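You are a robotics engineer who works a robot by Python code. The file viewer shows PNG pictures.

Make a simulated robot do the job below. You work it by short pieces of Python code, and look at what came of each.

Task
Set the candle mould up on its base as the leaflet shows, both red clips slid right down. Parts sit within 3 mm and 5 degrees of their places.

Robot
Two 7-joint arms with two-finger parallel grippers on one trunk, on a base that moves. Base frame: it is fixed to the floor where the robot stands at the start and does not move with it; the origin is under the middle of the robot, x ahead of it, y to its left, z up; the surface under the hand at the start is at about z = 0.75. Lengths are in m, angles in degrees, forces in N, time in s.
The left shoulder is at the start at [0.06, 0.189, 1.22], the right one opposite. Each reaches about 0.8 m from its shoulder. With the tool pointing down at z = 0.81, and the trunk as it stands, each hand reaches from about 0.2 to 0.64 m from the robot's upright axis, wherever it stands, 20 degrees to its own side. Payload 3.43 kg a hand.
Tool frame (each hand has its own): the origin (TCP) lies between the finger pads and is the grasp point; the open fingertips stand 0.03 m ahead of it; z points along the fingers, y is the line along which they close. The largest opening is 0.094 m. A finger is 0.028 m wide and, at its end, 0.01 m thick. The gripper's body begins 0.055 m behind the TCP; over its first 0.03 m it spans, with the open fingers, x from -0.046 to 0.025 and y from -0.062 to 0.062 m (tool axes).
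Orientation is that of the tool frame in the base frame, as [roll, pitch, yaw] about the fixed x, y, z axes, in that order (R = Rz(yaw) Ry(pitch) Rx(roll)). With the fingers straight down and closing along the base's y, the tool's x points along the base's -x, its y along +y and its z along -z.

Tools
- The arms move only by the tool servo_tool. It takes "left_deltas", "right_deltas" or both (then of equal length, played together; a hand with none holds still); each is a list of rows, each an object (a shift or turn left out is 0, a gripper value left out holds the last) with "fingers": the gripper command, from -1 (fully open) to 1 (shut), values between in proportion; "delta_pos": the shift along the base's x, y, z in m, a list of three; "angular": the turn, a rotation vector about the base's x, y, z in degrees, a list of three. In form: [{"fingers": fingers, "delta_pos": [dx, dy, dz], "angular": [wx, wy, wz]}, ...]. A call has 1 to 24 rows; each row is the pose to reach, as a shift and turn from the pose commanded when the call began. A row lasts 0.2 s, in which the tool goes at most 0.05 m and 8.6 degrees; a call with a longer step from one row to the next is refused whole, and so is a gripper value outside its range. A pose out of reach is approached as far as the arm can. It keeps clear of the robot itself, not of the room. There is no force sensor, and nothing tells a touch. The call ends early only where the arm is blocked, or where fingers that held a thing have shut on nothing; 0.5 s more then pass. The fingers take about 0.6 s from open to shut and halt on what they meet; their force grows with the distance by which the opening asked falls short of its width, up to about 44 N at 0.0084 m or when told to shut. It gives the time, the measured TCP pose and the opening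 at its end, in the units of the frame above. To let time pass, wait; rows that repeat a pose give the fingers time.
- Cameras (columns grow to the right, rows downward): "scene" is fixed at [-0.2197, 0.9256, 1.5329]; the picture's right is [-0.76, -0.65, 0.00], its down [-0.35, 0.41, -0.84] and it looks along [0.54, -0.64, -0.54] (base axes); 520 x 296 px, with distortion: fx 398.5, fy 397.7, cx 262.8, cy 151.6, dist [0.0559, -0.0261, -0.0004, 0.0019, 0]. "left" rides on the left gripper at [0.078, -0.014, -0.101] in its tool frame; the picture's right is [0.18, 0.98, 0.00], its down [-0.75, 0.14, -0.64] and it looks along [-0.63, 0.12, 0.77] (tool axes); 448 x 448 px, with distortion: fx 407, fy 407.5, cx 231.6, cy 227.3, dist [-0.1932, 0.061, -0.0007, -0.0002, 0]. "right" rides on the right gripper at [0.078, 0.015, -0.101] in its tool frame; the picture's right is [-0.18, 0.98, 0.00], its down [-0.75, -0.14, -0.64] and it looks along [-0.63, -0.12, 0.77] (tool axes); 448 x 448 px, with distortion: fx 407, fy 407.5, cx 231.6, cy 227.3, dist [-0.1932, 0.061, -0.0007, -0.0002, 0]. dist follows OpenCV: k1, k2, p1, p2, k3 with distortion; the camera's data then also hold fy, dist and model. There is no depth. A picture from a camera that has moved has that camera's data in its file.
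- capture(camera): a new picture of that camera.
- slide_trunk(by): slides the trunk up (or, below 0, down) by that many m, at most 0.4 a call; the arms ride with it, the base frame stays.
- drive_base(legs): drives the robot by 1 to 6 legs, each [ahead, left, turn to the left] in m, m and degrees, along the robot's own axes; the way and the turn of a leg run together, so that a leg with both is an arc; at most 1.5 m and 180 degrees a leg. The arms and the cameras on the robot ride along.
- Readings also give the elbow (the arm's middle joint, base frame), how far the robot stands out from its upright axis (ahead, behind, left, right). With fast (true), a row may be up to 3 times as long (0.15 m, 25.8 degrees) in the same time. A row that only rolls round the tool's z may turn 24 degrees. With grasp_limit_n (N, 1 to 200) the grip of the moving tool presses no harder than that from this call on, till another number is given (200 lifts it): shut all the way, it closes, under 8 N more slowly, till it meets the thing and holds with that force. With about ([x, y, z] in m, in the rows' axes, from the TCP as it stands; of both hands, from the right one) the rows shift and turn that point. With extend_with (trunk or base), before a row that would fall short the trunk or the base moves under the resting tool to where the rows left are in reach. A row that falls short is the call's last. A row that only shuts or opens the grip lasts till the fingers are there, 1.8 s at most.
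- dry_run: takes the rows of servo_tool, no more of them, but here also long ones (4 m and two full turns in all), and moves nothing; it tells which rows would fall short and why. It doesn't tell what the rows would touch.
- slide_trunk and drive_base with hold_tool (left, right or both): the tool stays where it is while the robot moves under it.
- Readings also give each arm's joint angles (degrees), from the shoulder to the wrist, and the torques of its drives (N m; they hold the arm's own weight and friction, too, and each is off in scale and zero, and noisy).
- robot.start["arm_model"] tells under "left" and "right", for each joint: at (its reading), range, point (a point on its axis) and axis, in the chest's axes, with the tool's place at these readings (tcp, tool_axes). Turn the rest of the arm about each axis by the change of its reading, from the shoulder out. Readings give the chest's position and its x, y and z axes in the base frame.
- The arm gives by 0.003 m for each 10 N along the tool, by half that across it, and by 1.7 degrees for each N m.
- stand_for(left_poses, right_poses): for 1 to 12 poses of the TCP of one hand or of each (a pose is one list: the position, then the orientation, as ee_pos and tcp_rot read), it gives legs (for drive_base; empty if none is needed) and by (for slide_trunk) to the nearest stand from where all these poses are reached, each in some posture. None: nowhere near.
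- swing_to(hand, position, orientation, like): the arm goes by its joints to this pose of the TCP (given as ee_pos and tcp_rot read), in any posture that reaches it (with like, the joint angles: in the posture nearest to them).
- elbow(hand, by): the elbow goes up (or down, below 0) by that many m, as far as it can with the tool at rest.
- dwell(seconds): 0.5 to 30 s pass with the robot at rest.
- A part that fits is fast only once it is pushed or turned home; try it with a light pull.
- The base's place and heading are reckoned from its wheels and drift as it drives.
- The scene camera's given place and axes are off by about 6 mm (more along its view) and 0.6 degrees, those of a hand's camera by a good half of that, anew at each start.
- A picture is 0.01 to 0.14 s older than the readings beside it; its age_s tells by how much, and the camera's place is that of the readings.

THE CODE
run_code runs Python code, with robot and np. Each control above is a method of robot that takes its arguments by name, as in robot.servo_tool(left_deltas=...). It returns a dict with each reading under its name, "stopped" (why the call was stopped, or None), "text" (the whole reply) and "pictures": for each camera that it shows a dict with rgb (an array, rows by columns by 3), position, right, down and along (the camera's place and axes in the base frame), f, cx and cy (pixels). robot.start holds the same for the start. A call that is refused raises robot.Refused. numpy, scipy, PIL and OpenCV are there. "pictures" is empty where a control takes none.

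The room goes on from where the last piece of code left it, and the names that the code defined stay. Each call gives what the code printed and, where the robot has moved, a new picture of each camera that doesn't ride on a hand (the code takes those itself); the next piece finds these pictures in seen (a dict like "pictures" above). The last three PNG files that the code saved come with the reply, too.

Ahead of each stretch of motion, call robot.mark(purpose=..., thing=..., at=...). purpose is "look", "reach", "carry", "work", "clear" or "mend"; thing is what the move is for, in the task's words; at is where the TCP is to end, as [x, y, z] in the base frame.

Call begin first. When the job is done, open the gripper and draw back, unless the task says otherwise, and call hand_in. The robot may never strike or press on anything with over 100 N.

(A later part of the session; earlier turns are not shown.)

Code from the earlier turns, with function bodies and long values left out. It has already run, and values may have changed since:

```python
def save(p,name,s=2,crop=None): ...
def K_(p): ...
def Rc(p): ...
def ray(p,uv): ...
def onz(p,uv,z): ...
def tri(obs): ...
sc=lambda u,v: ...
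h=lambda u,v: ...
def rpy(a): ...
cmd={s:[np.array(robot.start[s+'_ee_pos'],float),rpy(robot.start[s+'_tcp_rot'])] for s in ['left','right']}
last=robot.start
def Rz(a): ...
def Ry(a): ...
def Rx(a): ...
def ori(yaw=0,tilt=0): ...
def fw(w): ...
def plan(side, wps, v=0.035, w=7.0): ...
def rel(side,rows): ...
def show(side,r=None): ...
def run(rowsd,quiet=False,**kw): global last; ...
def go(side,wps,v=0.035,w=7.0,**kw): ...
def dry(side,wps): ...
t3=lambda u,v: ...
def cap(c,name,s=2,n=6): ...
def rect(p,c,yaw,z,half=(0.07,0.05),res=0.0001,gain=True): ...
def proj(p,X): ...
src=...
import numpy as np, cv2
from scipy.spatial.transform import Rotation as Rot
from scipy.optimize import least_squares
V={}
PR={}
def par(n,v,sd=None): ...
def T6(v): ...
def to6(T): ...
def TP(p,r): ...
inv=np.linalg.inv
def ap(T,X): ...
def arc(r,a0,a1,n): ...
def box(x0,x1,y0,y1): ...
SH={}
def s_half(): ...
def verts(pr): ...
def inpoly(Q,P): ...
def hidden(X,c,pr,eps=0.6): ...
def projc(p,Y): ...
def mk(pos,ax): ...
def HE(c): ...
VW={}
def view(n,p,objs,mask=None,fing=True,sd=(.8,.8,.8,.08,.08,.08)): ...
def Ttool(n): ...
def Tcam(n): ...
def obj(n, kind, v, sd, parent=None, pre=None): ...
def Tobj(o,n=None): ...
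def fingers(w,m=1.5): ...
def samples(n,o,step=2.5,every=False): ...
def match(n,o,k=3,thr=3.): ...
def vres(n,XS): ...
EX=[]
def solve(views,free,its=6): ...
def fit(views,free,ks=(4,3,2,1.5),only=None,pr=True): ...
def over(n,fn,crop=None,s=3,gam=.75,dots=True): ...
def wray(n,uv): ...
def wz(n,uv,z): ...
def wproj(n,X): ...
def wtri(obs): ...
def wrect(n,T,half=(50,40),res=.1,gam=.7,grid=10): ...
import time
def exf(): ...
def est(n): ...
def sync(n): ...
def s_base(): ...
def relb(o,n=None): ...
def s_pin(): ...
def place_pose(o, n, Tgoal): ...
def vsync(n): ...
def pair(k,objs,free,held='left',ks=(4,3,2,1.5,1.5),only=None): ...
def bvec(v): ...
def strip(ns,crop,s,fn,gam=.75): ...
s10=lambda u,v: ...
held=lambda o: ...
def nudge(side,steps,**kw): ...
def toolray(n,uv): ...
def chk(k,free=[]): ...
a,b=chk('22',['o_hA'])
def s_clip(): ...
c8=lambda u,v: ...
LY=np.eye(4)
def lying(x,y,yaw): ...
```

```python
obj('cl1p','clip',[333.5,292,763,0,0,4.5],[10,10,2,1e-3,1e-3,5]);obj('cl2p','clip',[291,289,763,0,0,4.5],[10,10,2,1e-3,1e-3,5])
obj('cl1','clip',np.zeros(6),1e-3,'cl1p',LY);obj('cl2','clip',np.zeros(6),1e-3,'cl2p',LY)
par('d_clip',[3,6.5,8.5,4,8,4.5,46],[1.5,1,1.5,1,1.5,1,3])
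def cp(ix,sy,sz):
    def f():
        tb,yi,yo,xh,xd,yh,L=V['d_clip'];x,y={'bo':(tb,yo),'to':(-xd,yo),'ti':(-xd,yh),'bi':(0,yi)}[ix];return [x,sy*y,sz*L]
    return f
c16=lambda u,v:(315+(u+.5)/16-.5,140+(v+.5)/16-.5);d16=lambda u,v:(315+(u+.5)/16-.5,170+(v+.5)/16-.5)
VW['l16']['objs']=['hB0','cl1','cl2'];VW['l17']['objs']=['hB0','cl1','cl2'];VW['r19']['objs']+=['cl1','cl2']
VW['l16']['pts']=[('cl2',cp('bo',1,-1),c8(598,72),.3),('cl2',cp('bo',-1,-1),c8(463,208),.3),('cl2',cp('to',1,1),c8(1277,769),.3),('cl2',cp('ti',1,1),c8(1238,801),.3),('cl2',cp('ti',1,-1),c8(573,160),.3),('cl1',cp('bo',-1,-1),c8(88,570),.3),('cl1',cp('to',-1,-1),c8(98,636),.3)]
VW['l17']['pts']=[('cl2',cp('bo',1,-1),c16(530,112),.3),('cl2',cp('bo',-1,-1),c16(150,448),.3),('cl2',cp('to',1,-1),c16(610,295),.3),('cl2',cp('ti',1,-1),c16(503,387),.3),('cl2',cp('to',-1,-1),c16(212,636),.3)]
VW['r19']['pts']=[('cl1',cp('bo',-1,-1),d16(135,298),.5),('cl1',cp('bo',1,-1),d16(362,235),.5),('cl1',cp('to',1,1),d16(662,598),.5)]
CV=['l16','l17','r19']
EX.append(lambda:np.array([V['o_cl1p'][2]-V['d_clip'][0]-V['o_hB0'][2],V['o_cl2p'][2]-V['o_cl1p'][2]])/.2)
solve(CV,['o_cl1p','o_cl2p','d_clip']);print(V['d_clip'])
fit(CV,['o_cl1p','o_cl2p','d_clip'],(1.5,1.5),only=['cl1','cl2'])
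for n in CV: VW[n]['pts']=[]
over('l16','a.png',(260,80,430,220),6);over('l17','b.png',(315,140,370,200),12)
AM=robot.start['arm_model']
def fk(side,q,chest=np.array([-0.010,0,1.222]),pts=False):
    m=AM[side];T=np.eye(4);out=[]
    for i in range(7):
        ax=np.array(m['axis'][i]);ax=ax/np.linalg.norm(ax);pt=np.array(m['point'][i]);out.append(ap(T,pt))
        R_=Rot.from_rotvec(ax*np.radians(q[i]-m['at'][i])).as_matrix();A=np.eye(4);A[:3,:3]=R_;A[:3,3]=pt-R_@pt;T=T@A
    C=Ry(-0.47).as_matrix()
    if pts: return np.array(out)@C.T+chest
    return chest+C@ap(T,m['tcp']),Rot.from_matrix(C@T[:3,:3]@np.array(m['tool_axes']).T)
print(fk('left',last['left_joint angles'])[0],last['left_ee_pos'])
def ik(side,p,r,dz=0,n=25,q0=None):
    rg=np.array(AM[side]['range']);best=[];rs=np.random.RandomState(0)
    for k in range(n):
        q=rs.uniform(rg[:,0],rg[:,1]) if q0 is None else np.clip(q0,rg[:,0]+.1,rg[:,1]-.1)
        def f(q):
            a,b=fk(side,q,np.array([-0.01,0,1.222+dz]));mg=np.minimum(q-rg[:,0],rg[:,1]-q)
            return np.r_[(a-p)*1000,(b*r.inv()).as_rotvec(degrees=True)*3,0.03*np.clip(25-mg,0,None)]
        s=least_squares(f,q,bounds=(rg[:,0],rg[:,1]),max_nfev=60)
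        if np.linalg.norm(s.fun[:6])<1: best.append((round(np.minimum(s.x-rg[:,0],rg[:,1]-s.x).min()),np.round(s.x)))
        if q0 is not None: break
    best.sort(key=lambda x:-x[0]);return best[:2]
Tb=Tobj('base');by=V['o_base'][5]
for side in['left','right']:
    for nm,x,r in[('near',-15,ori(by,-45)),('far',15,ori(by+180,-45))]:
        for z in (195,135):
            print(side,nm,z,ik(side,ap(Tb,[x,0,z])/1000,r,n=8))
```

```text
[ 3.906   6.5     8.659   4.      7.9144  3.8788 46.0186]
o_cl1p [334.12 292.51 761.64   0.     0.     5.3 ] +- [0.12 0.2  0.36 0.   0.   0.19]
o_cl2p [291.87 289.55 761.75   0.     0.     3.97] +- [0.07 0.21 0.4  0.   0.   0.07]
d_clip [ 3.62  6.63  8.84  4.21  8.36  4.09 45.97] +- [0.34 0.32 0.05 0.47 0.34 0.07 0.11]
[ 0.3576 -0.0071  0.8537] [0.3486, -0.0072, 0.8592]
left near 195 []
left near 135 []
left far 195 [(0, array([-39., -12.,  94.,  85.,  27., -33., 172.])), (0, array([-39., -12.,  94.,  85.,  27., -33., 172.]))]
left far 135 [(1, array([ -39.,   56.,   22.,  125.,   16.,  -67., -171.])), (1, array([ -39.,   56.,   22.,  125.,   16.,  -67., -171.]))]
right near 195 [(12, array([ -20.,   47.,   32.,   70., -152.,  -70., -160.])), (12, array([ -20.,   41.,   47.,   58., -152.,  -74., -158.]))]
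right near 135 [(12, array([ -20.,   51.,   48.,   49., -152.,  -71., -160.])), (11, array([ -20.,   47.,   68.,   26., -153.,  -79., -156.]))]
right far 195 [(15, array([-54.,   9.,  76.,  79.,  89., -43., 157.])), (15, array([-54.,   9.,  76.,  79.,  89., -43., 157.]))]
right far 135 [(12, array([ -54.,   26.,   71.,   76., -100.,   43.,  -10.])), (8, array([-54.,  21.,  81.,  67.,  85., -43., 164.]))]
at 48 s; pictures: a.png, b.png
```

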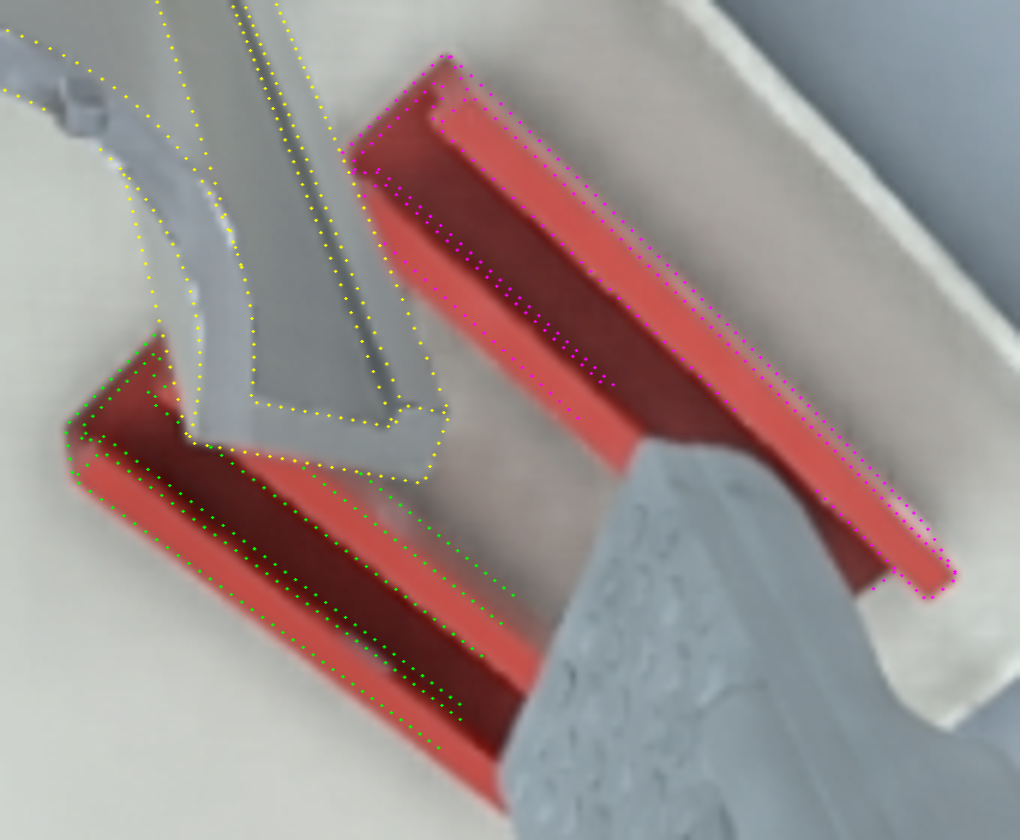

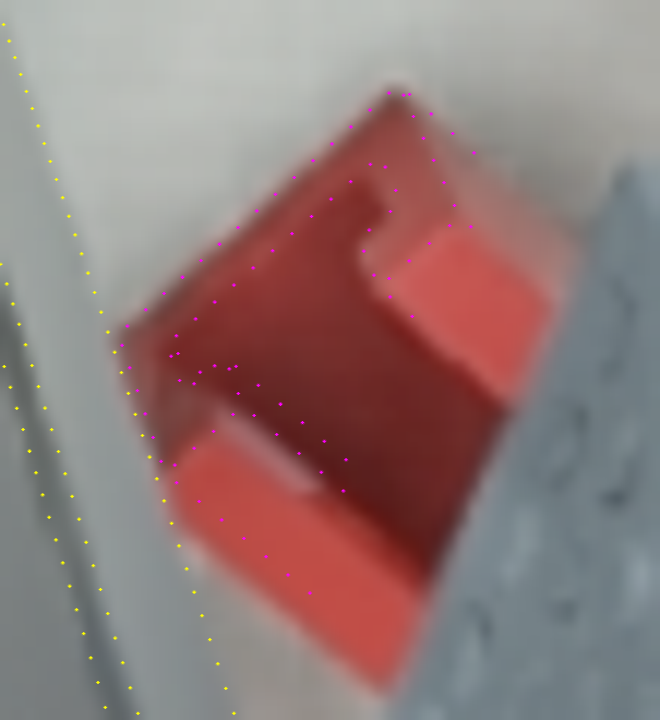

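```python
par('d_clip',[3.5,6.6,10.3,4.2,8,4.6,46],[1.5,1,1.5,1,1.5,1,3])
V['o_cl2p'][0]+=1.2;V['o_cl1p'][0]-=0.;V['o_cl1p'][5]=4
VW['l17']['pts']=[('cl2',cp('bo',1,-1),c16(530,112),.3),('cl2',cp('to',1,-1),c16(610,295),.3),('cl2',cp('ti',1,-1),c16(503,387),.3),('cl2',cp('ti',-1,-1),c16(283,572),.3),('cl2',cp('bi',1,-1),c16(485,228),.3),('cl2',cp('bi',-1,-1),c16(210,470),.3)]
VW['l16']['pts']=[('cl2',cp('bo',1,-1),c8(598,72),.3),('cl2',cp('to',1,1),c8(1277,769),.3),('cl2',cp('ti',1,1),c8(1238,801),.3),('cl2',cp('ti',1,-1),c8(573,160),.3),('cl1',cp('bo',-1,-1),c8(88,570),.3),('cl1',cp('to',-1,-1),c8(98,636),.3)]
solve(CV,['o_cl1p','o_cl2p','d_clip']) if False else None
for n in CV: VW[n]['M']={}
solve(CV,['o_cl1p','o_cl2p','d_clip']);print(V['d_clip'])
fit(CV,['o_cl1p','o_cl2p','d_clip'],(3,2,1.5,1.5),only=['cl1','cl2'])
for n in CV: VW[n]['pts']=[]
over('l16','a.png',(260,80,430,220),6);over('l17','b.png',(315,140,370,200),12)
t=time.time()
for side in['left','right']:
    for tl in(-45,-38):
        for dz in (0.08,0.19):
            for z in (200,):
                print(side,tl,dz,z,ik(side,ap(Tb,[-15,0,z])/1000,ori(by,tl),dz,q0=[-30,60,20,100,0 if side=='left' else 40,40,0]),ik(side,ap(Tb,[-15,0,z])/1000,ori(by,tl),dz,n=6)[:1])
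print(time.time()-t)
```

```text
[ 3.5917  6.4171  9.645   4.2     8.0947  4.9133 46.0971]
o_cl1p [334.71 292.86 761.91   0.     0.     3.93] +- [0.09 0.2  0.25 0.   0.   0.12]
o_cl2p [292.62 289.63 762.04   0.     0.     4.02] +- [0.06 0.21 0.3  0.   0.   0.06]
d_clip [ 3.86  6.48  9.6   7.65  7.97  4.73 46.06] +- [0.21 0.09 0.05 0.3  0.2  0.05 0.11]
left -45 0.08 200 [] []
left -45 0.19 200 [] []
left -38 0.08 200 [] []
left -38 0.19 200 [] []
right -45 0.08 200 [] [(10, array([ -20.,   59.,   36.,   59., -151.,  -68., -162.]))]
right -45 0.19 200 [] [(10, array([ -20.,   84.,   29.,   41., -151.,  -68., -162.]))]
right -38 0.08 200 [(2, array([-22.,  72.,  -2.,  92.,  30.,  53.,  15.]))] [(10, array([ -22.,   54.,   36.,   65., -152.,  -58., -162.]))]
right -38 0.19 200 [(3, array([-22.,  91.,  -2.,  74.,  30.,  52.,  14.]))] [(10, array([ -22.,   76.,   35.,   46., -152.,  -58., -162.]))]
2.4484453201293945
at 48 s; pictures: a.png, b.png
```

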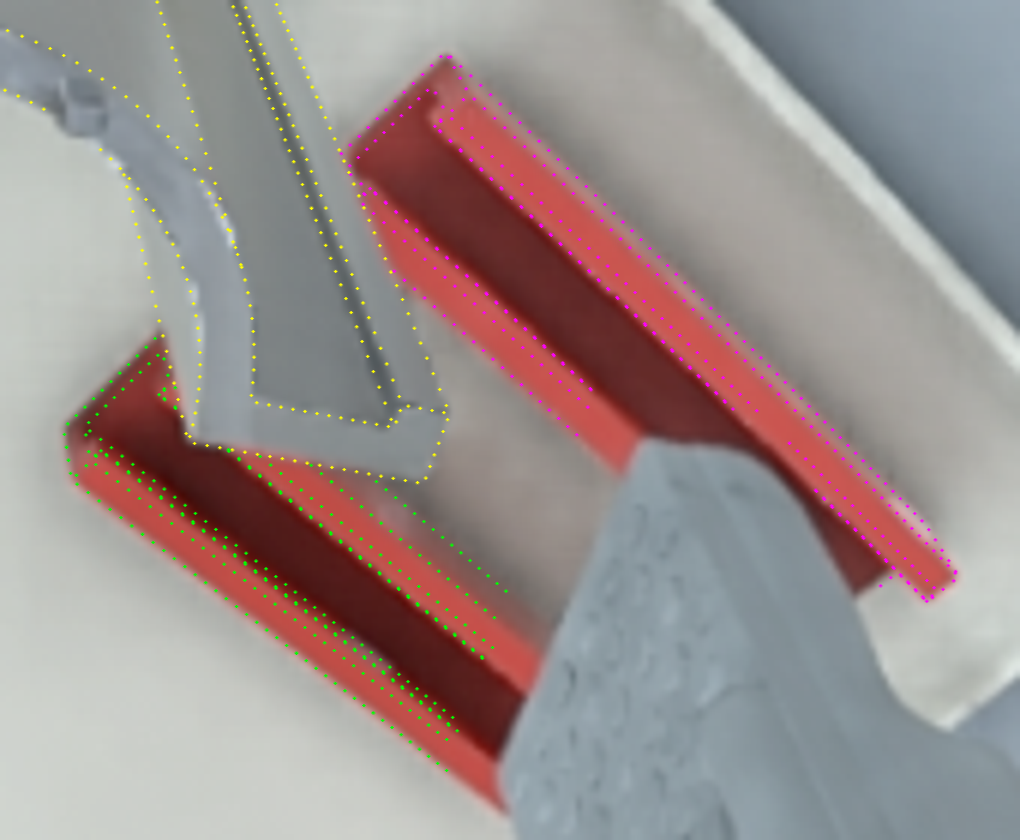

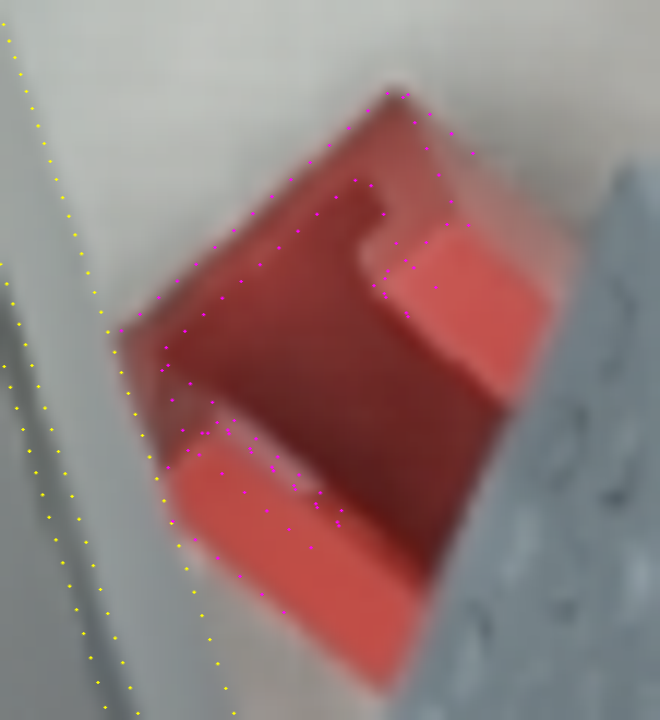

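```python
par('d_clip',[3.3,6.6,9.6,4.8,8.3,4.7,46.05],[.5,.3,.3,1e-3,.5,.3,.3])
V['o_cl1p'][2]=V['o_cl2p'][2]=761.4
for uv in [(115,250),(135,262),(165,282),(75,267),(103,272)]: print(uv,[np.round(wz('s1',uv,zz)) for zz in (880,920,960)])
print('pots',wz('s1',(55,225),900),wz('s1',(85,185),860))
save(seen['scene'],'a.png',5,(0,150,260,296))
def clip_grasp(o,end,tilt,camtop,clear=1.3,inset=15):
    # end=+1: the +y end
    x,y,z,_,_,yaw=V['o_'+o+'p'];d=Rz(yaw).apply([0,end,0])   # towards the gripped end
    az=yaw+90*end
    r=ori(az,-tilt) if camtop else ori(az+180,tilt)
    corner=np.array([x,y,V['o_hB0'][2]+clear])+d*(46-inset)
    return (corner-r.apply([-13.8 if camtop else 13.8,0,30]))/1000,r
g1,r1=clip_grasp('cl1',1,55,True);print(g1,r1.as_euler('xyz',degrees=True))
s=ik('left',g1,r1,n=10);print(s);print(fk('left',s[0][1],pts=True))
g1b,r1b=clip_grasp('cl1',-1,55,True);s=ik('left',g1b,r1b,n=10);print(s)
for z in(200,135): print(ik('left',ap(Tb,[15.6,0,z])/1000,ori(by,35),n=10))
g2,r2=clip_grasp('cl2',-1,45,False,inset=11);print(g2,ik('right',g2,r2,n=10))
p=cmd['left'][0]
print(dry('left',[(p+[0,0,0.09],None,None),(g1+[0,0,0.06],r1,None),(g1,None,None)]))
print(dry('left',[(p+[0,0,0.09],None,None),(g1+[0,0,0.06],r1,None),(g1,None,None),(g1+[0,0,0.08],r1,None),(ap(Tb,[15.6,0,220])/1000,ori(by,35),None),(ap(Tb,[15.6,0,135])/1000,None,None)]))
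```

```text
(115, 250) [array([417., 665., 880.]), array([378., 680., 920.]), array([339., 696., 960.])]
(135, 262) [array([356., 657., 880.]), array([321., 673., 920.]), array([285., 689., 960.])]
(165, 282) [array([268., 648., 880.]), array([238., 665., 920.]), array([208., 682., 960.])]
(75, 267) [array([438., 742., 880.]), array([398., 753., 920.]), array([357., 765., 960.])]
(103, 272) [array([383., 713., 880.]), array([346., 726., 920.]), array([309., 739., 960.])]
pots [564.7862 716.0648 900.    ] [704.8658 577.4477 860.    ]
[0.3314 0.3404 0.7878] [180.     -55.     -86.0749]
[(11, array([  51.,   77.,   51.,   24., -145.,  -76., -161.])), (11, array([  51.,   77.,   51.,   24., -145.,  -76., -161.]))]
[[0.0601 0.188  1.1211]
 [0.0601 0.1879 1.2211]
 [0.1575 0.3081 1.2569]
 [0.2228 0.3888 1.1319]
 [0.2676 0.4442 1.0717]
 [0.3219 0.5114 0.9094]
 [0.3263 0.4549 0.8683]]
[(6, array([-21.,  59.,  80.,  28., 122., -61., 166.])), (3, array([-21.,  90.,   2.,  96., -71.,  52.,  10.]))]
[(33, array([-37.,  15.,  53., 110.,  20., -32.,  -2.])), (32, array([-37.,  14.,  54., 109.,  20., -32.,  -2.]))]
[(36, array([-37.,  27.,  59.,  99.,  17., -39.,   2.])), (31, array([-37.,  43.,  33., 116.,  14., -47.,   5.]))]
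[0.2959 0.2433 0.7902] [(55, array([-50.,  70.,  40.,  59., -55., -37.,  14.])), (54, array([-50.,  74.,  28.,  69., -52., -39.,  10.]))]
left hand would fall short: row 4, 5 (row 4: joint 6 at its end (1 is at the shoulder); short by 0.031 m and 5.0 degrees; another posture of the arm reaches the last pose; with extend_with the robot looks for a place from which the rows are in reach)
left hand would fall short: row 4, 5, 6, 7, 12, 13 (row 4: joint 6 at its end (1 is at the shoulder); short by 0.031 m and 5.0 degrees; another posture of the arm reaches the last pose; with extend_with the robot looks for a place from which the rows are in reach)
at 48 s; pictures: scene, a.png
```

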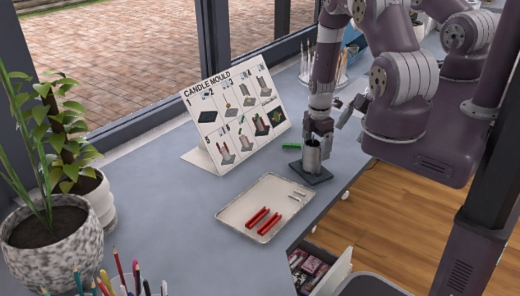

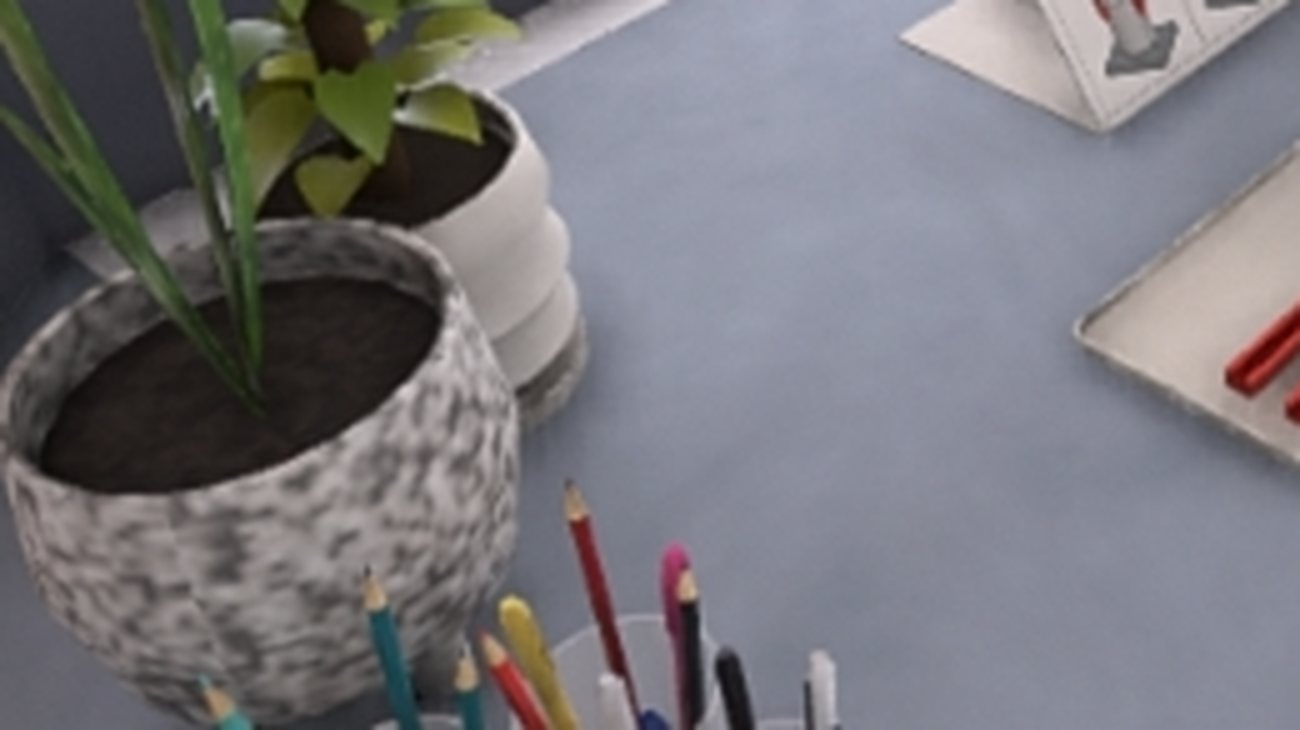

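```python
p=cmd['left'][0]
for tl in (30,34,38,42,45):
    g1,r1=clip_grasp('cl1',1,tl,True,inset=35)
    print(tl,[ik('left',g1+[0,0,zz],r1,dz,q0=[45,70,0,100,30,50,20]) for dz,zz in((0,0),(0,0.04),(0.1,0))])
    print('  ',dry('left',[(p+[0,0,0.09],None,None),(g1+[0,0,0.05],r1,None),(g1,None,None),(g1+[0,0,0.05],r1,None),(ap(Tb,[15.6,0,200])/1000,ori(by,90-tl),None),(ap(Tb,[15.6,0,135])/1000,None,None)]))
```

```text
30 [[(25, array([40., 73., 14., 93., 54., 30., -0.]))], [(25, array([ 40.,  70.,   5., 104.,  54.,  30.,  -0.]))], [(25, array([40., 99., -1., 81., 54., 30.,  1.]))]]
   left hand would fall short: row 10, 11, 12, 13 (row 10: joint 3, 5 at its end (1 is at the shoulder); short by 0.042 m and 17.0 degrees; another posture of the arm reaches the last pose; with extend_with the robot looks for a place from which the rows are in reach)
34 [[(21, array([42., 82., -1., 99., 52., 34.,  0.]))], [(20, array([ 42.,  75.,  -1., 105.,  51.,  35.,   1.]))], [(19, array([ 42., 101.,  -1.,  77.,  49.,  36.,   4.]))]]
   left hand would fall short: row 10, 11, 12, 13 (row 10: joint 3, 5 at its end (1 is at the shoulder); short by 0.023 m and 9.0 degrees; another posture of the arm reaches the last pose; with extend_with the robot looks for a place from which the rows are in reach)
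38 [[(16, array([43., 84., -1., 95., 49., 39.,  2.]))], [(15, array([ 43.,  77.,  -1., 102.,  48.,  40.,   3.]))], [(13, array([ 43., 103.,  -2.,  73.,  46.,  42.,   6.]))]]
   left hand would fall short: row 11, 12, 13 (row 11: joint 3, 5 at its end (1 is at the shoulder); short by 0.058 m and 23.0 degrees; another posture of the arm reaches the last pose; with extend_with the robot looks for a place from which the rows are in reach)
42 [[(10, array([45., 86., -2., 91., 46., 45.,  4.]))], [(10, array([45., 79., -2., 98., 46., 45.,  4.]))], [(7, array([ 45., 106.,  -2.,  68.,  43.,  48.,   9.]))]]
   left hand would fall short: row 11, 12, 13 (row 11: joint 3, 5 at its end (1 is at the shoulder); short by 0.043 m and 17.0 degrees; another posture of the arm reaches the last pose; with extend_with the robot looks for a place from which the rows are in reach)
45 [[(6, array([46., 88., -2., 88., 44., 49.,  5.]))], [(6, array([46., 81., -2., 96., 44., 49.,  5.]))], [(2, array([ 46., 108.,  -2.,  63.,  41.,  53.,  10.]))]]
   left hand would fall short: row 11, 12, 13 (row 11: joint 3, 5 at its end (1 is at the shoulder); short by 0.029 m and 12.0 degrees; another posture of the arm reaches the last pose; with extend_with the robot looks for a place from which the rows are in reach)
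at 48 s; pictures: scene
```

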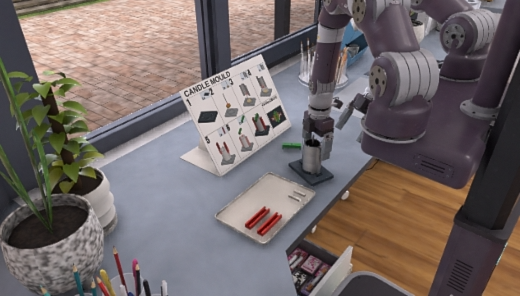

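```python
def jpath(side,qa,qb,pa,pb,ra,rb,n=8,zfun=None):
    # orientation from a joint-space blend, position on a smooth Cartesian way
    out=[];ea=(ra*fk(side,qa)[1].inv()).as_rotvec();eb=(rb*fk(side,qb)[1].inv()).as_rotvec()
    for i in range(1,n+1):
        t=i/n;q=np.array(qa)*(1-t)+np.array(qb)*t
        P_=np.array(pa)*(1-t)+np.array(pb)*t
        if zfun: P_=P_+zfun(t)
        out.append((P_,Rot.from_rotvec(ea*(1-t)+eb*t)*fk(side,q)[1],None))
    return out
g1,r1=clip_grasp('cl1',1,44,True,inset=35)
qa=ik('left',g1+[0,0,0.04],r1,q0=[45,70,0,100,30,50,20])[0][1]
ph=ap(Tb,[15.6,0,190])/1000
qb=ik('left',ph,ori(by,46),q0=[-37,15,53,110,20,-40,0])[0][1];print(qa,qb)
w=jpath('left',qa,qb,g1+[0,0,0.04],ph,r1,ori(by,46),8,lambda t:np.array([0.03,0,0.06])*np.sin(np.pi*t))
txt=dry('left',[(p+[0,0,0.09],None,None),(g1+[0,0,0.05],r1,None),(g1,None,None),(g1+[0,0,0.04],r1,None)]+w+[(ap(Tb,[15.6,0,132])/1000,None,None)]);print(txt)
if txt=='every row is in reach':
    robot.mark(purpose='clear',thing='second mould half',at=list(p+[0,0,0.06]))
    go('left',[(p,None,-1)],quiet=True)
    go('left',[(p+[0,0,0.012],None,None,0.006),(p+[0,0,0.06],None,None,0.016)])
    obj('hB','half',[-0.28,0.35,1.3,0,0,180.1],[3,3,2,.2,.2,3],'base')
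    a,b=pair('23',['base','pin','hA','hB'],['o_hA','o_hB'])
    over(a,'a.png',(110,0,360,260),5)
```

```text
[46. 80. -2. 96. 45. 47.  5.] [-40.  21.  56. 110.  19. -53.   3.]
left hand would fall short: row 15 (row 15: joint 3, 7 at its end (1 is at the shoulder); short by 0.049 m and 1.0 degrees; another posture of the arm reaches the last pose; with extend_with the robot looks for a place from which the rows are in reach)
at 48 s; pictures: scene
```

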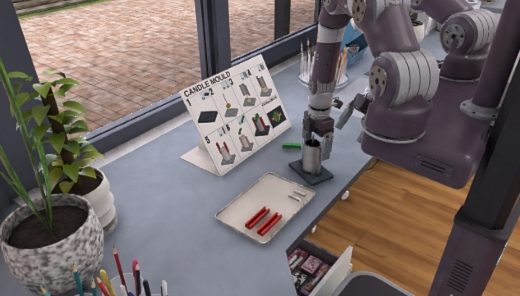

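```python
for az in (-15,-25):
    mid=np.array([0.06,0.188,0])+Rz(az).apply([0.37,0,0.97]);mid0=np.array([0.06,0.188,0])+Rz(15).apply([0.34,0,0.90])
    print(dry('left',[(p+[0,0,0.09],None,None),(g1+[0,0,0.05],r1,None),(g1,None,None),(g1+[0,0,0.04],r1,None),(mid0,ori(45,0),None),(mid,ori(az,25),None),(ph,ori(by,46),None),(ap(Tb,[15.6,0,132])/1000,None,None)]))
robot.mark(purpose='clear',thing='second mould half',at=list(p+[0,0,0.06]))
go('left',[(p,None,-1)],quiet=True)
go('left',[(p+[0,0,0.012],None,None,0.006),(p+[0,0,0.06],None,None,0.016)])
obj('hB','half',[-0.28,0.35,1.3,0,0,180.1],[3,3,2,.2,.2,3],'base')
a,b=pair('23',['base','pin','hA','hB'],['o_hA','o_hB'])
over(a,'a.png',(110,0,360,260),5);
```

```text
left hand would fall short: row 13, 14 (row 13: joint 2, 3 at its end (1 is at the shoulder); short by 0.093 m and 21.0 degrees; another posture of the arm reaches the last pose; with extend_with the robot looks for a place from which the rows are in reach)
every row is in reach
left t 50.6 pos [0.349, -0.0069, 0.9178] rot [-179.6, 0.2, -108.8] w 0.0938 err mm [-2.  -0.3  0.2] deg [ 0.17 -0.26  0.1 ] stopped None
   q [-33.2, 38.5, 29.4, 98.6, 0.3, 13.6, 104.2] tau [0.35, -14.71, -8.32, -2.44, -0.21, -0.06, 0.06]
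v_l23 [-0.97  1.02  0.75  0.01 -0.09 -0.01] +- [0.19 0.09 0.17 0.04 0.07 0.06]
v_r23 [-0.38 -0.8   0.77 -0.02  0.03  0.04] +- [0.21 0.21 0.28 0.06 0.07 0.06]
o_hA [-0.63  0.75  0.96 -0.16  0.07  0.88] +- [0.17 0.36 0.18 0.18 0.12 0.2 ]
o_hB [ -0.12   0.63   1.54   0.01   0.02 179.93] +- [0.07 0.14 0.16 0.1  0.05 0.13]
at 51 s; pictures: scene, a.png
```

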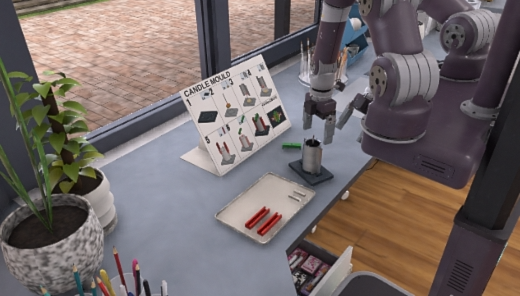

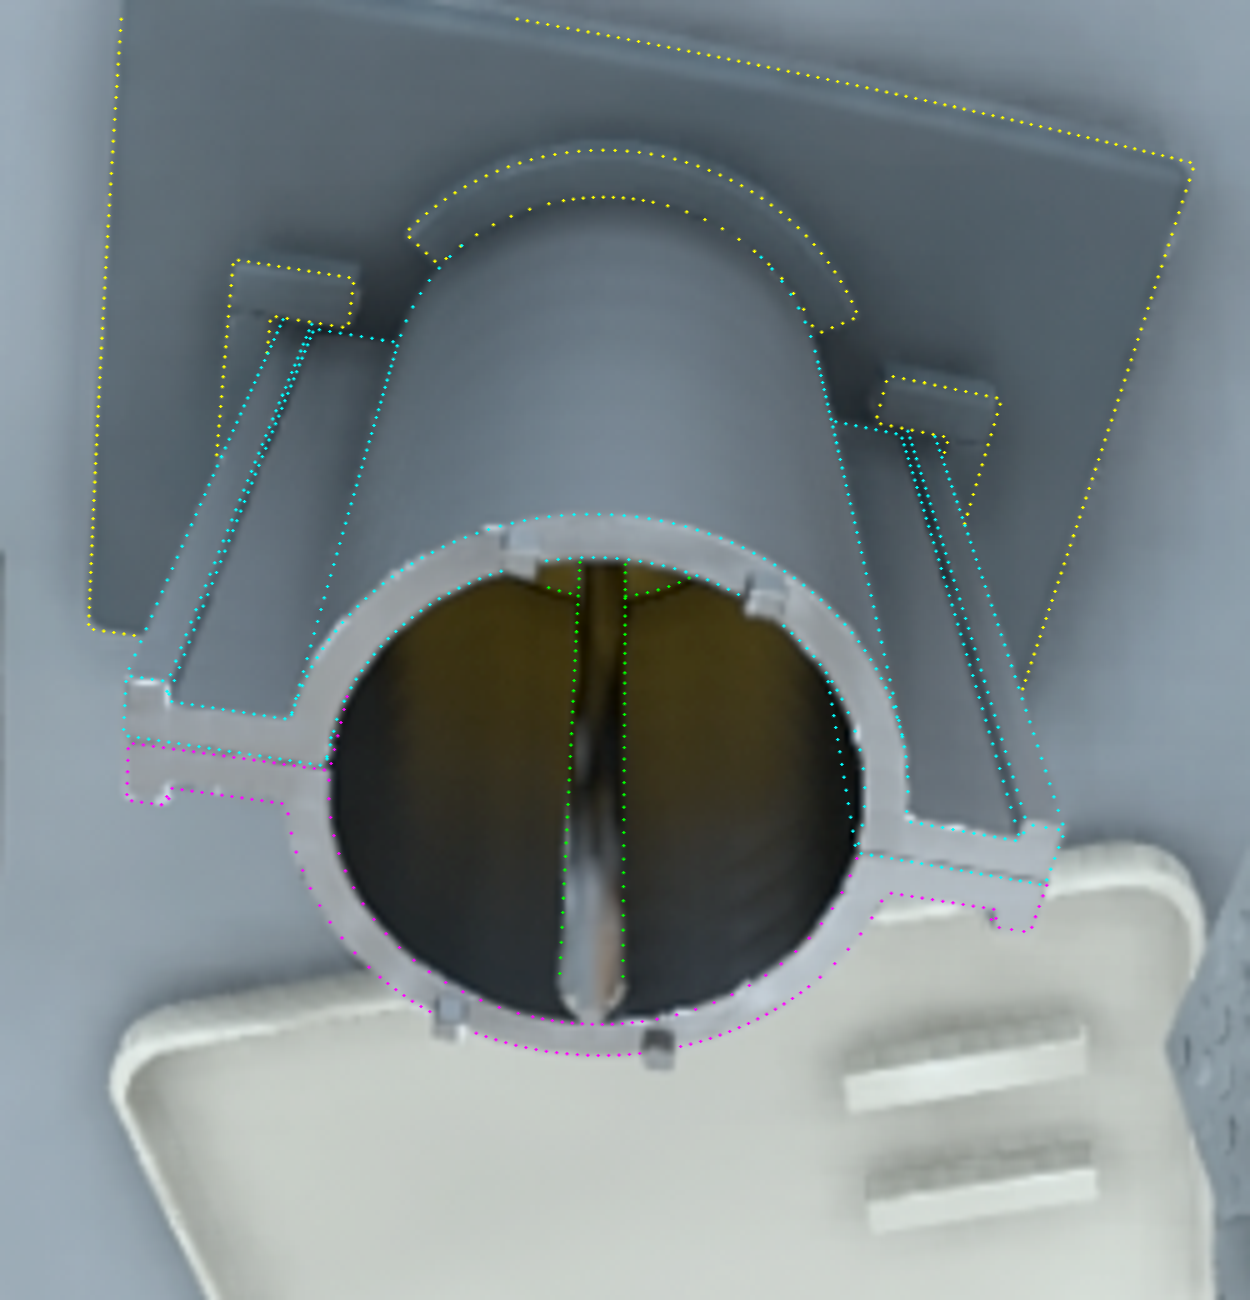

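```python
src2=src[src.index('def samples('):src.index('def match(')].replace("            for a,b in ed:\n","            for a,b in ed:\n                if 's' in f and abs(X[a,1])+abs(X[b,1])<.05: continue\n")
exec(src2)
par('d_peg',[8.7,11.9,22.2,25.6,4],1.)
def s_mould():
    P_,z0,H,f=s_half()[0];x0,x1,y0,y1,hp=V['d_peg']
    pg=[(s*box(x0,x1,y0,y1)*[m,1],H,H+hp,'') for s in(1,-1) for m in(1,-1)]
    return [(P_,z0,H,'tvs'),(-P_,z0,H,'tvs')]+pg
SH['mould']=s_mould
obj('mould','mould',[-0.3,0.6,1.3,0,0,0.1],[3,3,2,1e-3,1e-3,3],'base')
for n in(a,b): VW[n]['objs']=['base','pin','mould']
obj('pin2','pin',V['o_pin'],[5,5,1e-3,1e-3,1e-3,1e-3],'base')
for n in(a,b): VW[n]['objs']=['base','pin2','mould']
fit([a,b],['v_'+a,'v_'+b,'o_mould','o_pin2'],(2,1.5,1.5))
vsync(a);p=cmd['left'][0]
robot.mark(purpose='reach',thing='first red clip',at=list(g1))
wl=[(p+[0,0.01,0.02],None,-1),(p+[-0.002,0.08,0.025],ori(76,-8),fw(0.08)),(g1+[0.001,-0.012,0.055],r1,fw(0.036)),(g1+[0,0,0.028],None,fw(0.032),0.015)]
print(dry('left',wl))
go('left',wl)
view('l24',cap('left','l24',0),['cl1','cl2'])
over('l24','a.png');
```

```text
v_l23 [-0.97  1.03  0.81  0.01 -0.1  -0.01] +- [0.17 0.13 0.16 0.04 0.06 0.06]
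v_r23 [-0.42 -0.74  0.72 -0.02  0.04  0.02] +- [0.2  0.22 0.29 0.06 0.07 0.06]
o_mould [-0.21  0.77  1.06  0.    0.    0.06] +- [0.08 0.12 0.14 0.   0.   0.14]
o_pin2 [-0.3   0.41  1.11  0.    0.    0.  ] +- [0.11 0.26 0.   0.   0.   0.  ]
every row is in reach
left t 54.0 pos [0.3336, 0.3127, 0.8191] rot [179.5, -44.4, -85.8] w 0.0317 err mm [ 0.4 -2.   0.7] deg [-0.42  0.33 -0.07] stopped None
   q [44.3, 63.5, 40.9, 62.6, 40.8, 53.5, 13.2] tau [-0.25, -16.7, -6.98, -0.95, -0.03, 0.63, 0.08]
at 54 s; pictures: scene, a.png
```

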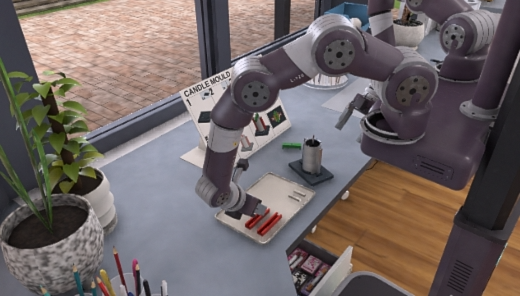

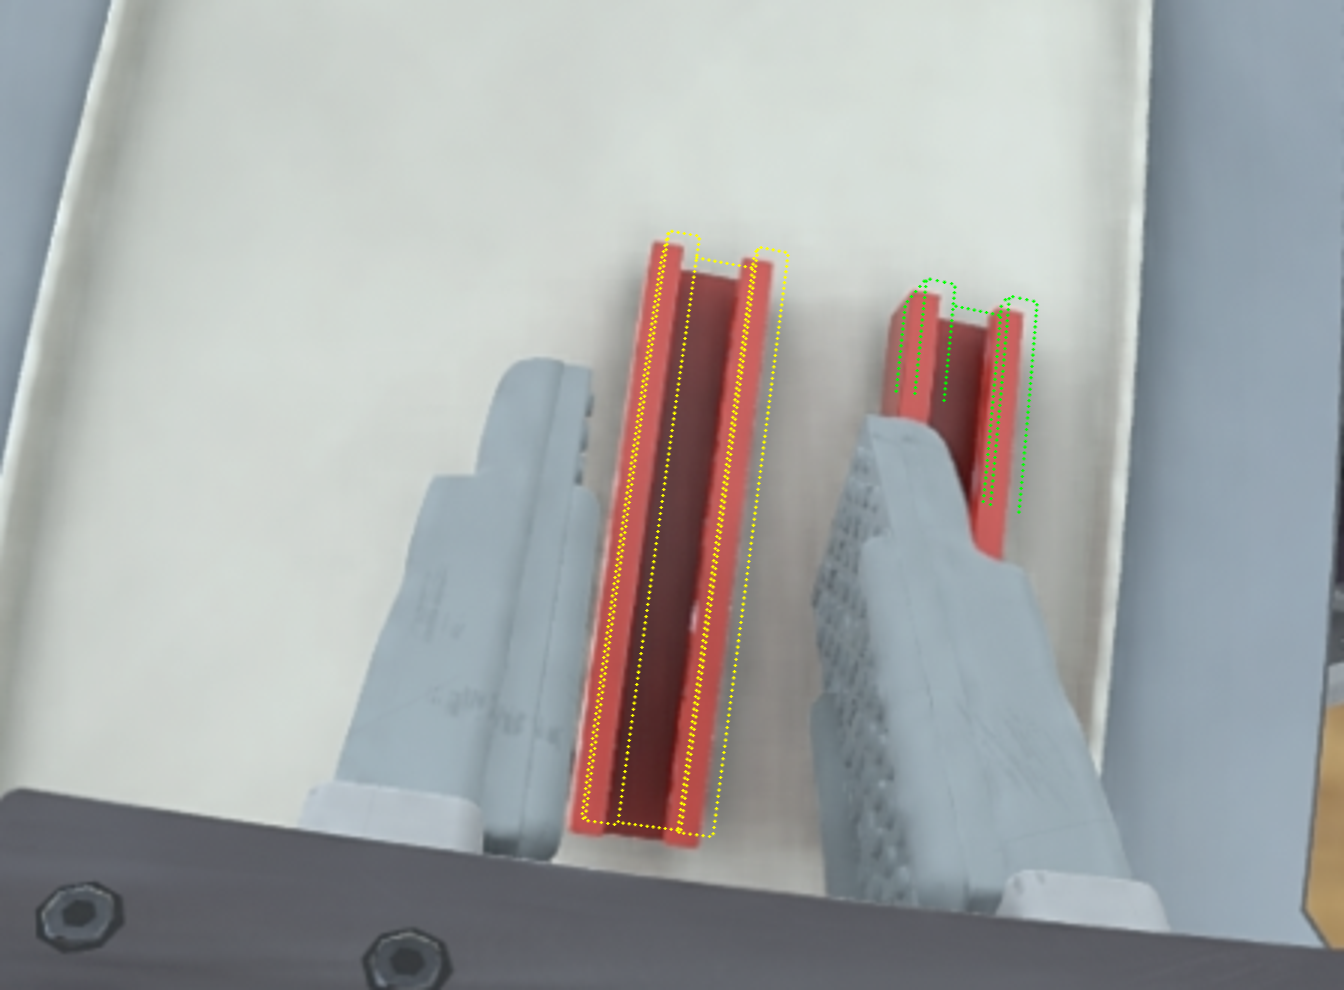

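```python
VW['l24']['pts']=[('cl1',cp('to',-1,-1),t3(653,241),.5),('cl1',cp('to',1,-1),t3(773,262),.5),('cl1',cp('to',-1,1),t3(570,831),.5),('cl1',cp('to',1,1),t3(699,848),.5),('cl2',cp('to',1,-1),t3(1023,313),.5)]
PR['v_l24'][1][:3]=1.5
solve(['l24'],['v_l24']);VW['l24']['pts']=[]
fit(['l16','l17','r19','l24'],['v_l24','o_cl1p','o_cl2p','d_clip'],(2,1.5,1.5),only=['cl1','cl2'])
print(to6(inv(Ttool('l24'))@Tobj('cl1')))
over('l24','a.png',(180,70,350,290),6);over('l17','b.png',(315,140,370,200),12)
vsync('l24');g1,r1=clip_grasp('cl1',1,44,True,inset=35,clear=1.5);print(g1,cmd['left'][0],dry('left',[(g1,r1,None)]))
```

```text
v_l24 [1.91 1.95 1.13 0.03 0.01 0.04] +- [0.27 0.15 0.36 0.07 0.08 0.07]
o_cl1p [334.78 292.75 761.32   0.     0.     4.  ] +- [0.09 0.2  0.25 0.   0.   0.07]
o_cl2p [292.69 289.82 761.37   0.     0.     4.04] +- [0.06 0.19 0.28 0.   0.   0.08]
d_clip [ 3.47  6.56  9.65  4.8   8.33  4.74 46.04] +- [0.21 0.17 0.03 0.   0.17 0.03 0.11]
[ -27.0063   -0.8559   54.6388  179.5622  -45.7281 -179.6733]
[0.3333 0.3146 0.7906] [0.3329 0.3115 0.8193] every row is in reach
at 54 s; pictures: scene, a.png, b.png
```

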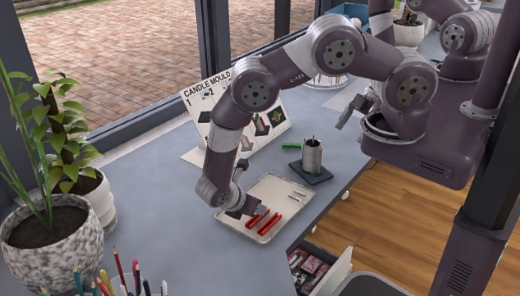

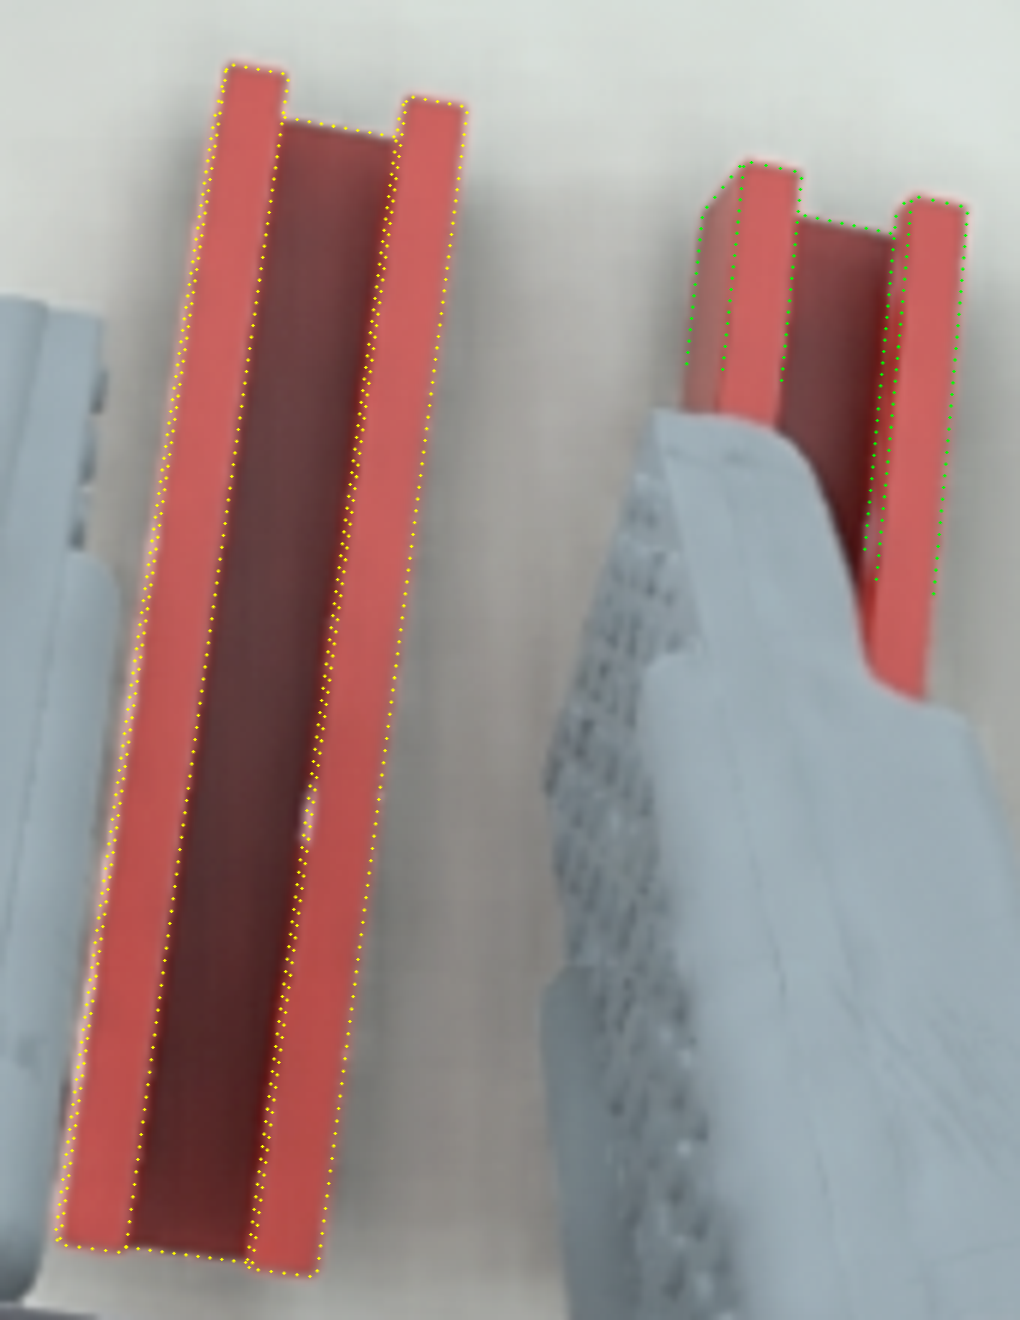

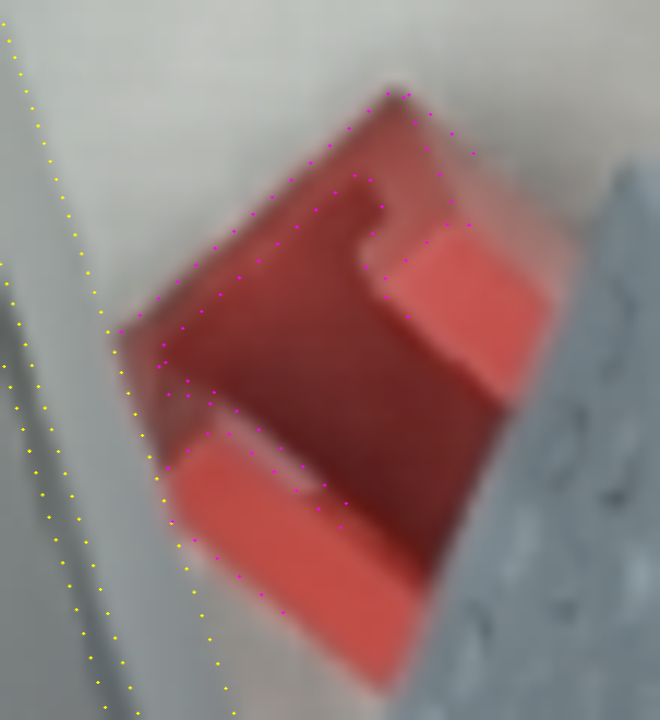

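```python
go('left',[(g1+[0,0,0.017],r1,None,0.013),(g1+[0,0,0.004],None,None,0.007),(g1,None,None)])
view('l25',cap('left','l25',0),['cl1','cl2']);PR['v_l25'][1][:3]=1.5
def init_cmd(n):
    c=VW[n]['c'];T=Ttool(n);V['v_'+n][:3]+=T[:3,:3].T@(cmd[c][0]*1000-T[:3,3])
init_cmd('l25')
fit(['l25'],['v_l25'],(4,3,2,1.5,1.5))
print('corner',ap(Ttool('l25'),[[-13.8,16,30],[-13.8,-16,30]]),to6(inv(Ttool('l25'))@Tobj('cl1')))
over('l25','a.png');
```

```text
left t 55.8 pos [0.3344, 0.3165, 0.7907] rot [-179.7, -44.0, -86.3] w 0.0317 err mm [1.1 1.9 0.1] deg [ 0.01 -0.22 -0.09] stopped None
   q [44.7, 69.8, 39.4, 57.9, 40.8, 53.2, 12.6] tau [0.13, -16.29, -6.78, -1.58, -0.06, 0.64, 0.09]
v_l25 [ 1.71  0.84  1.42  0.04 -0.01  0.03] +- [0.1  0.03 0.1  0.05 0.08 0.06]
corner [[317.4222 302.7008 759.587 ]
 [349.3517 304.8134 759.8068]] [  -4.7185   -0.6724   36.543  -179.8054  -45.887   179.4346]
at 56 s; pictures: scene, a.png
```

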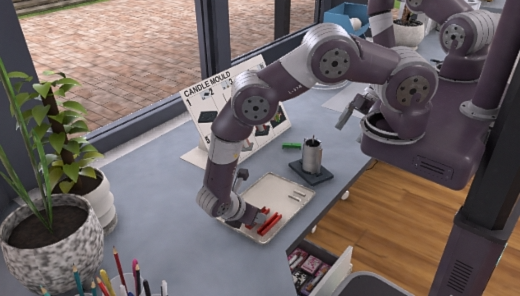

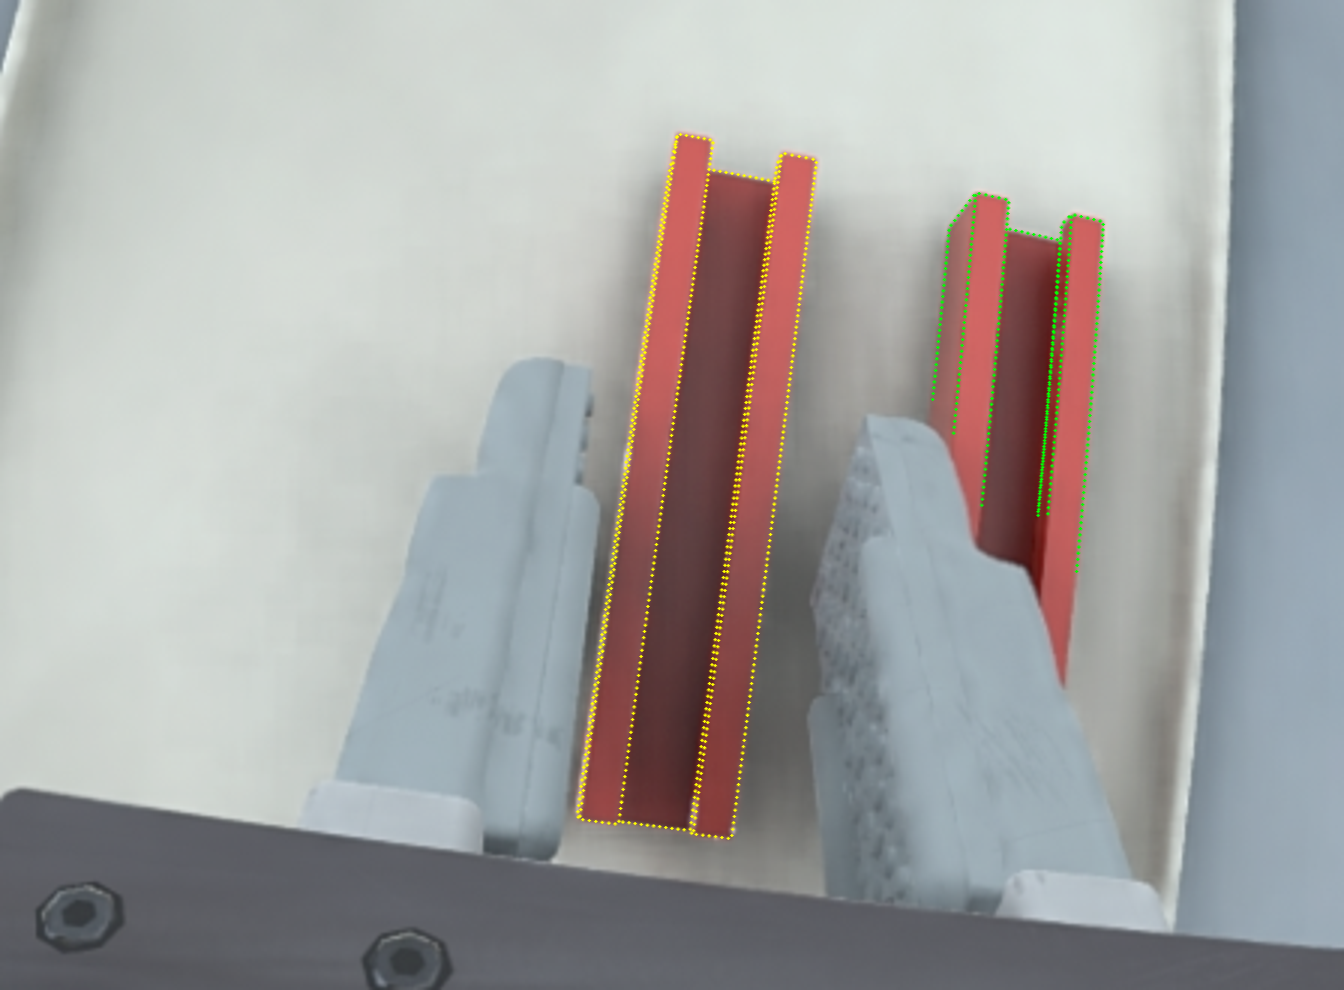

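```python
go('left',[(None,None,fw(0.0125))])
p=cmd['left'][0]
robot.mark(purpose='carry',thing='first red clip',at=list(ap(Tb,[15.6,0,175])/1000))
go('left',[(p+[0,0,0.008],None,None),(p+[0,-0.004,0.04],None,None,0.016)])
view('l26',cap('left','l26',0),[])
obj('c1H','clip',np.zeros(6),[2,2,2,2,2,2],'left',inv(Ttool('l25'))@Tobj('cl1'));VW['l26']['objs']=['c1H']
fit(['l26'],['o_c1H'],(5,4,3,2,1.5,1.5))
print(to6(held('c1H')))
over('l26','a.png');
```

```text
left t 56.9 pos [0.3349, 0.3164, 0.7911] rot [-179.9, -44.1, -86.2] w 0.0185 err mm [1.6 1.8 0.5] deg [-0.09 -0.08 -0.13] stopped None
   q [44.6, 69.8, 39.3, 57.8, 40.7, 53.3, 12.8] tau [0.3, -15.45, -6.78, -1.68, -0.12, 0.48, 0.12]
left t 58.1 pos [0.3326, 0.3124, 0.8318] rot [-179.8, -43.9, -86.2] w 0.0185 err mm [-0.7  1.8  1.2] deg [ 0.11 -0.14 -0.06] stopped None
   q [44.2, 60.4, 42.0, 65.0, 41.3, 52.8, 12.5] tau [0.39, -15.79, -7.17, -1.54, -0.18, 0.78, 0.22]
o_c1H [ 0.17  0.79  0.03 -0.01 -0.26  1.68] +- [0.54 0.08 0.09 0.09 0.78 0.36]
[  -4.8491    0.116    36.6394 -178.0928  -45.5934  177.0332]
at 58 s; pictures: scene, a.png
```

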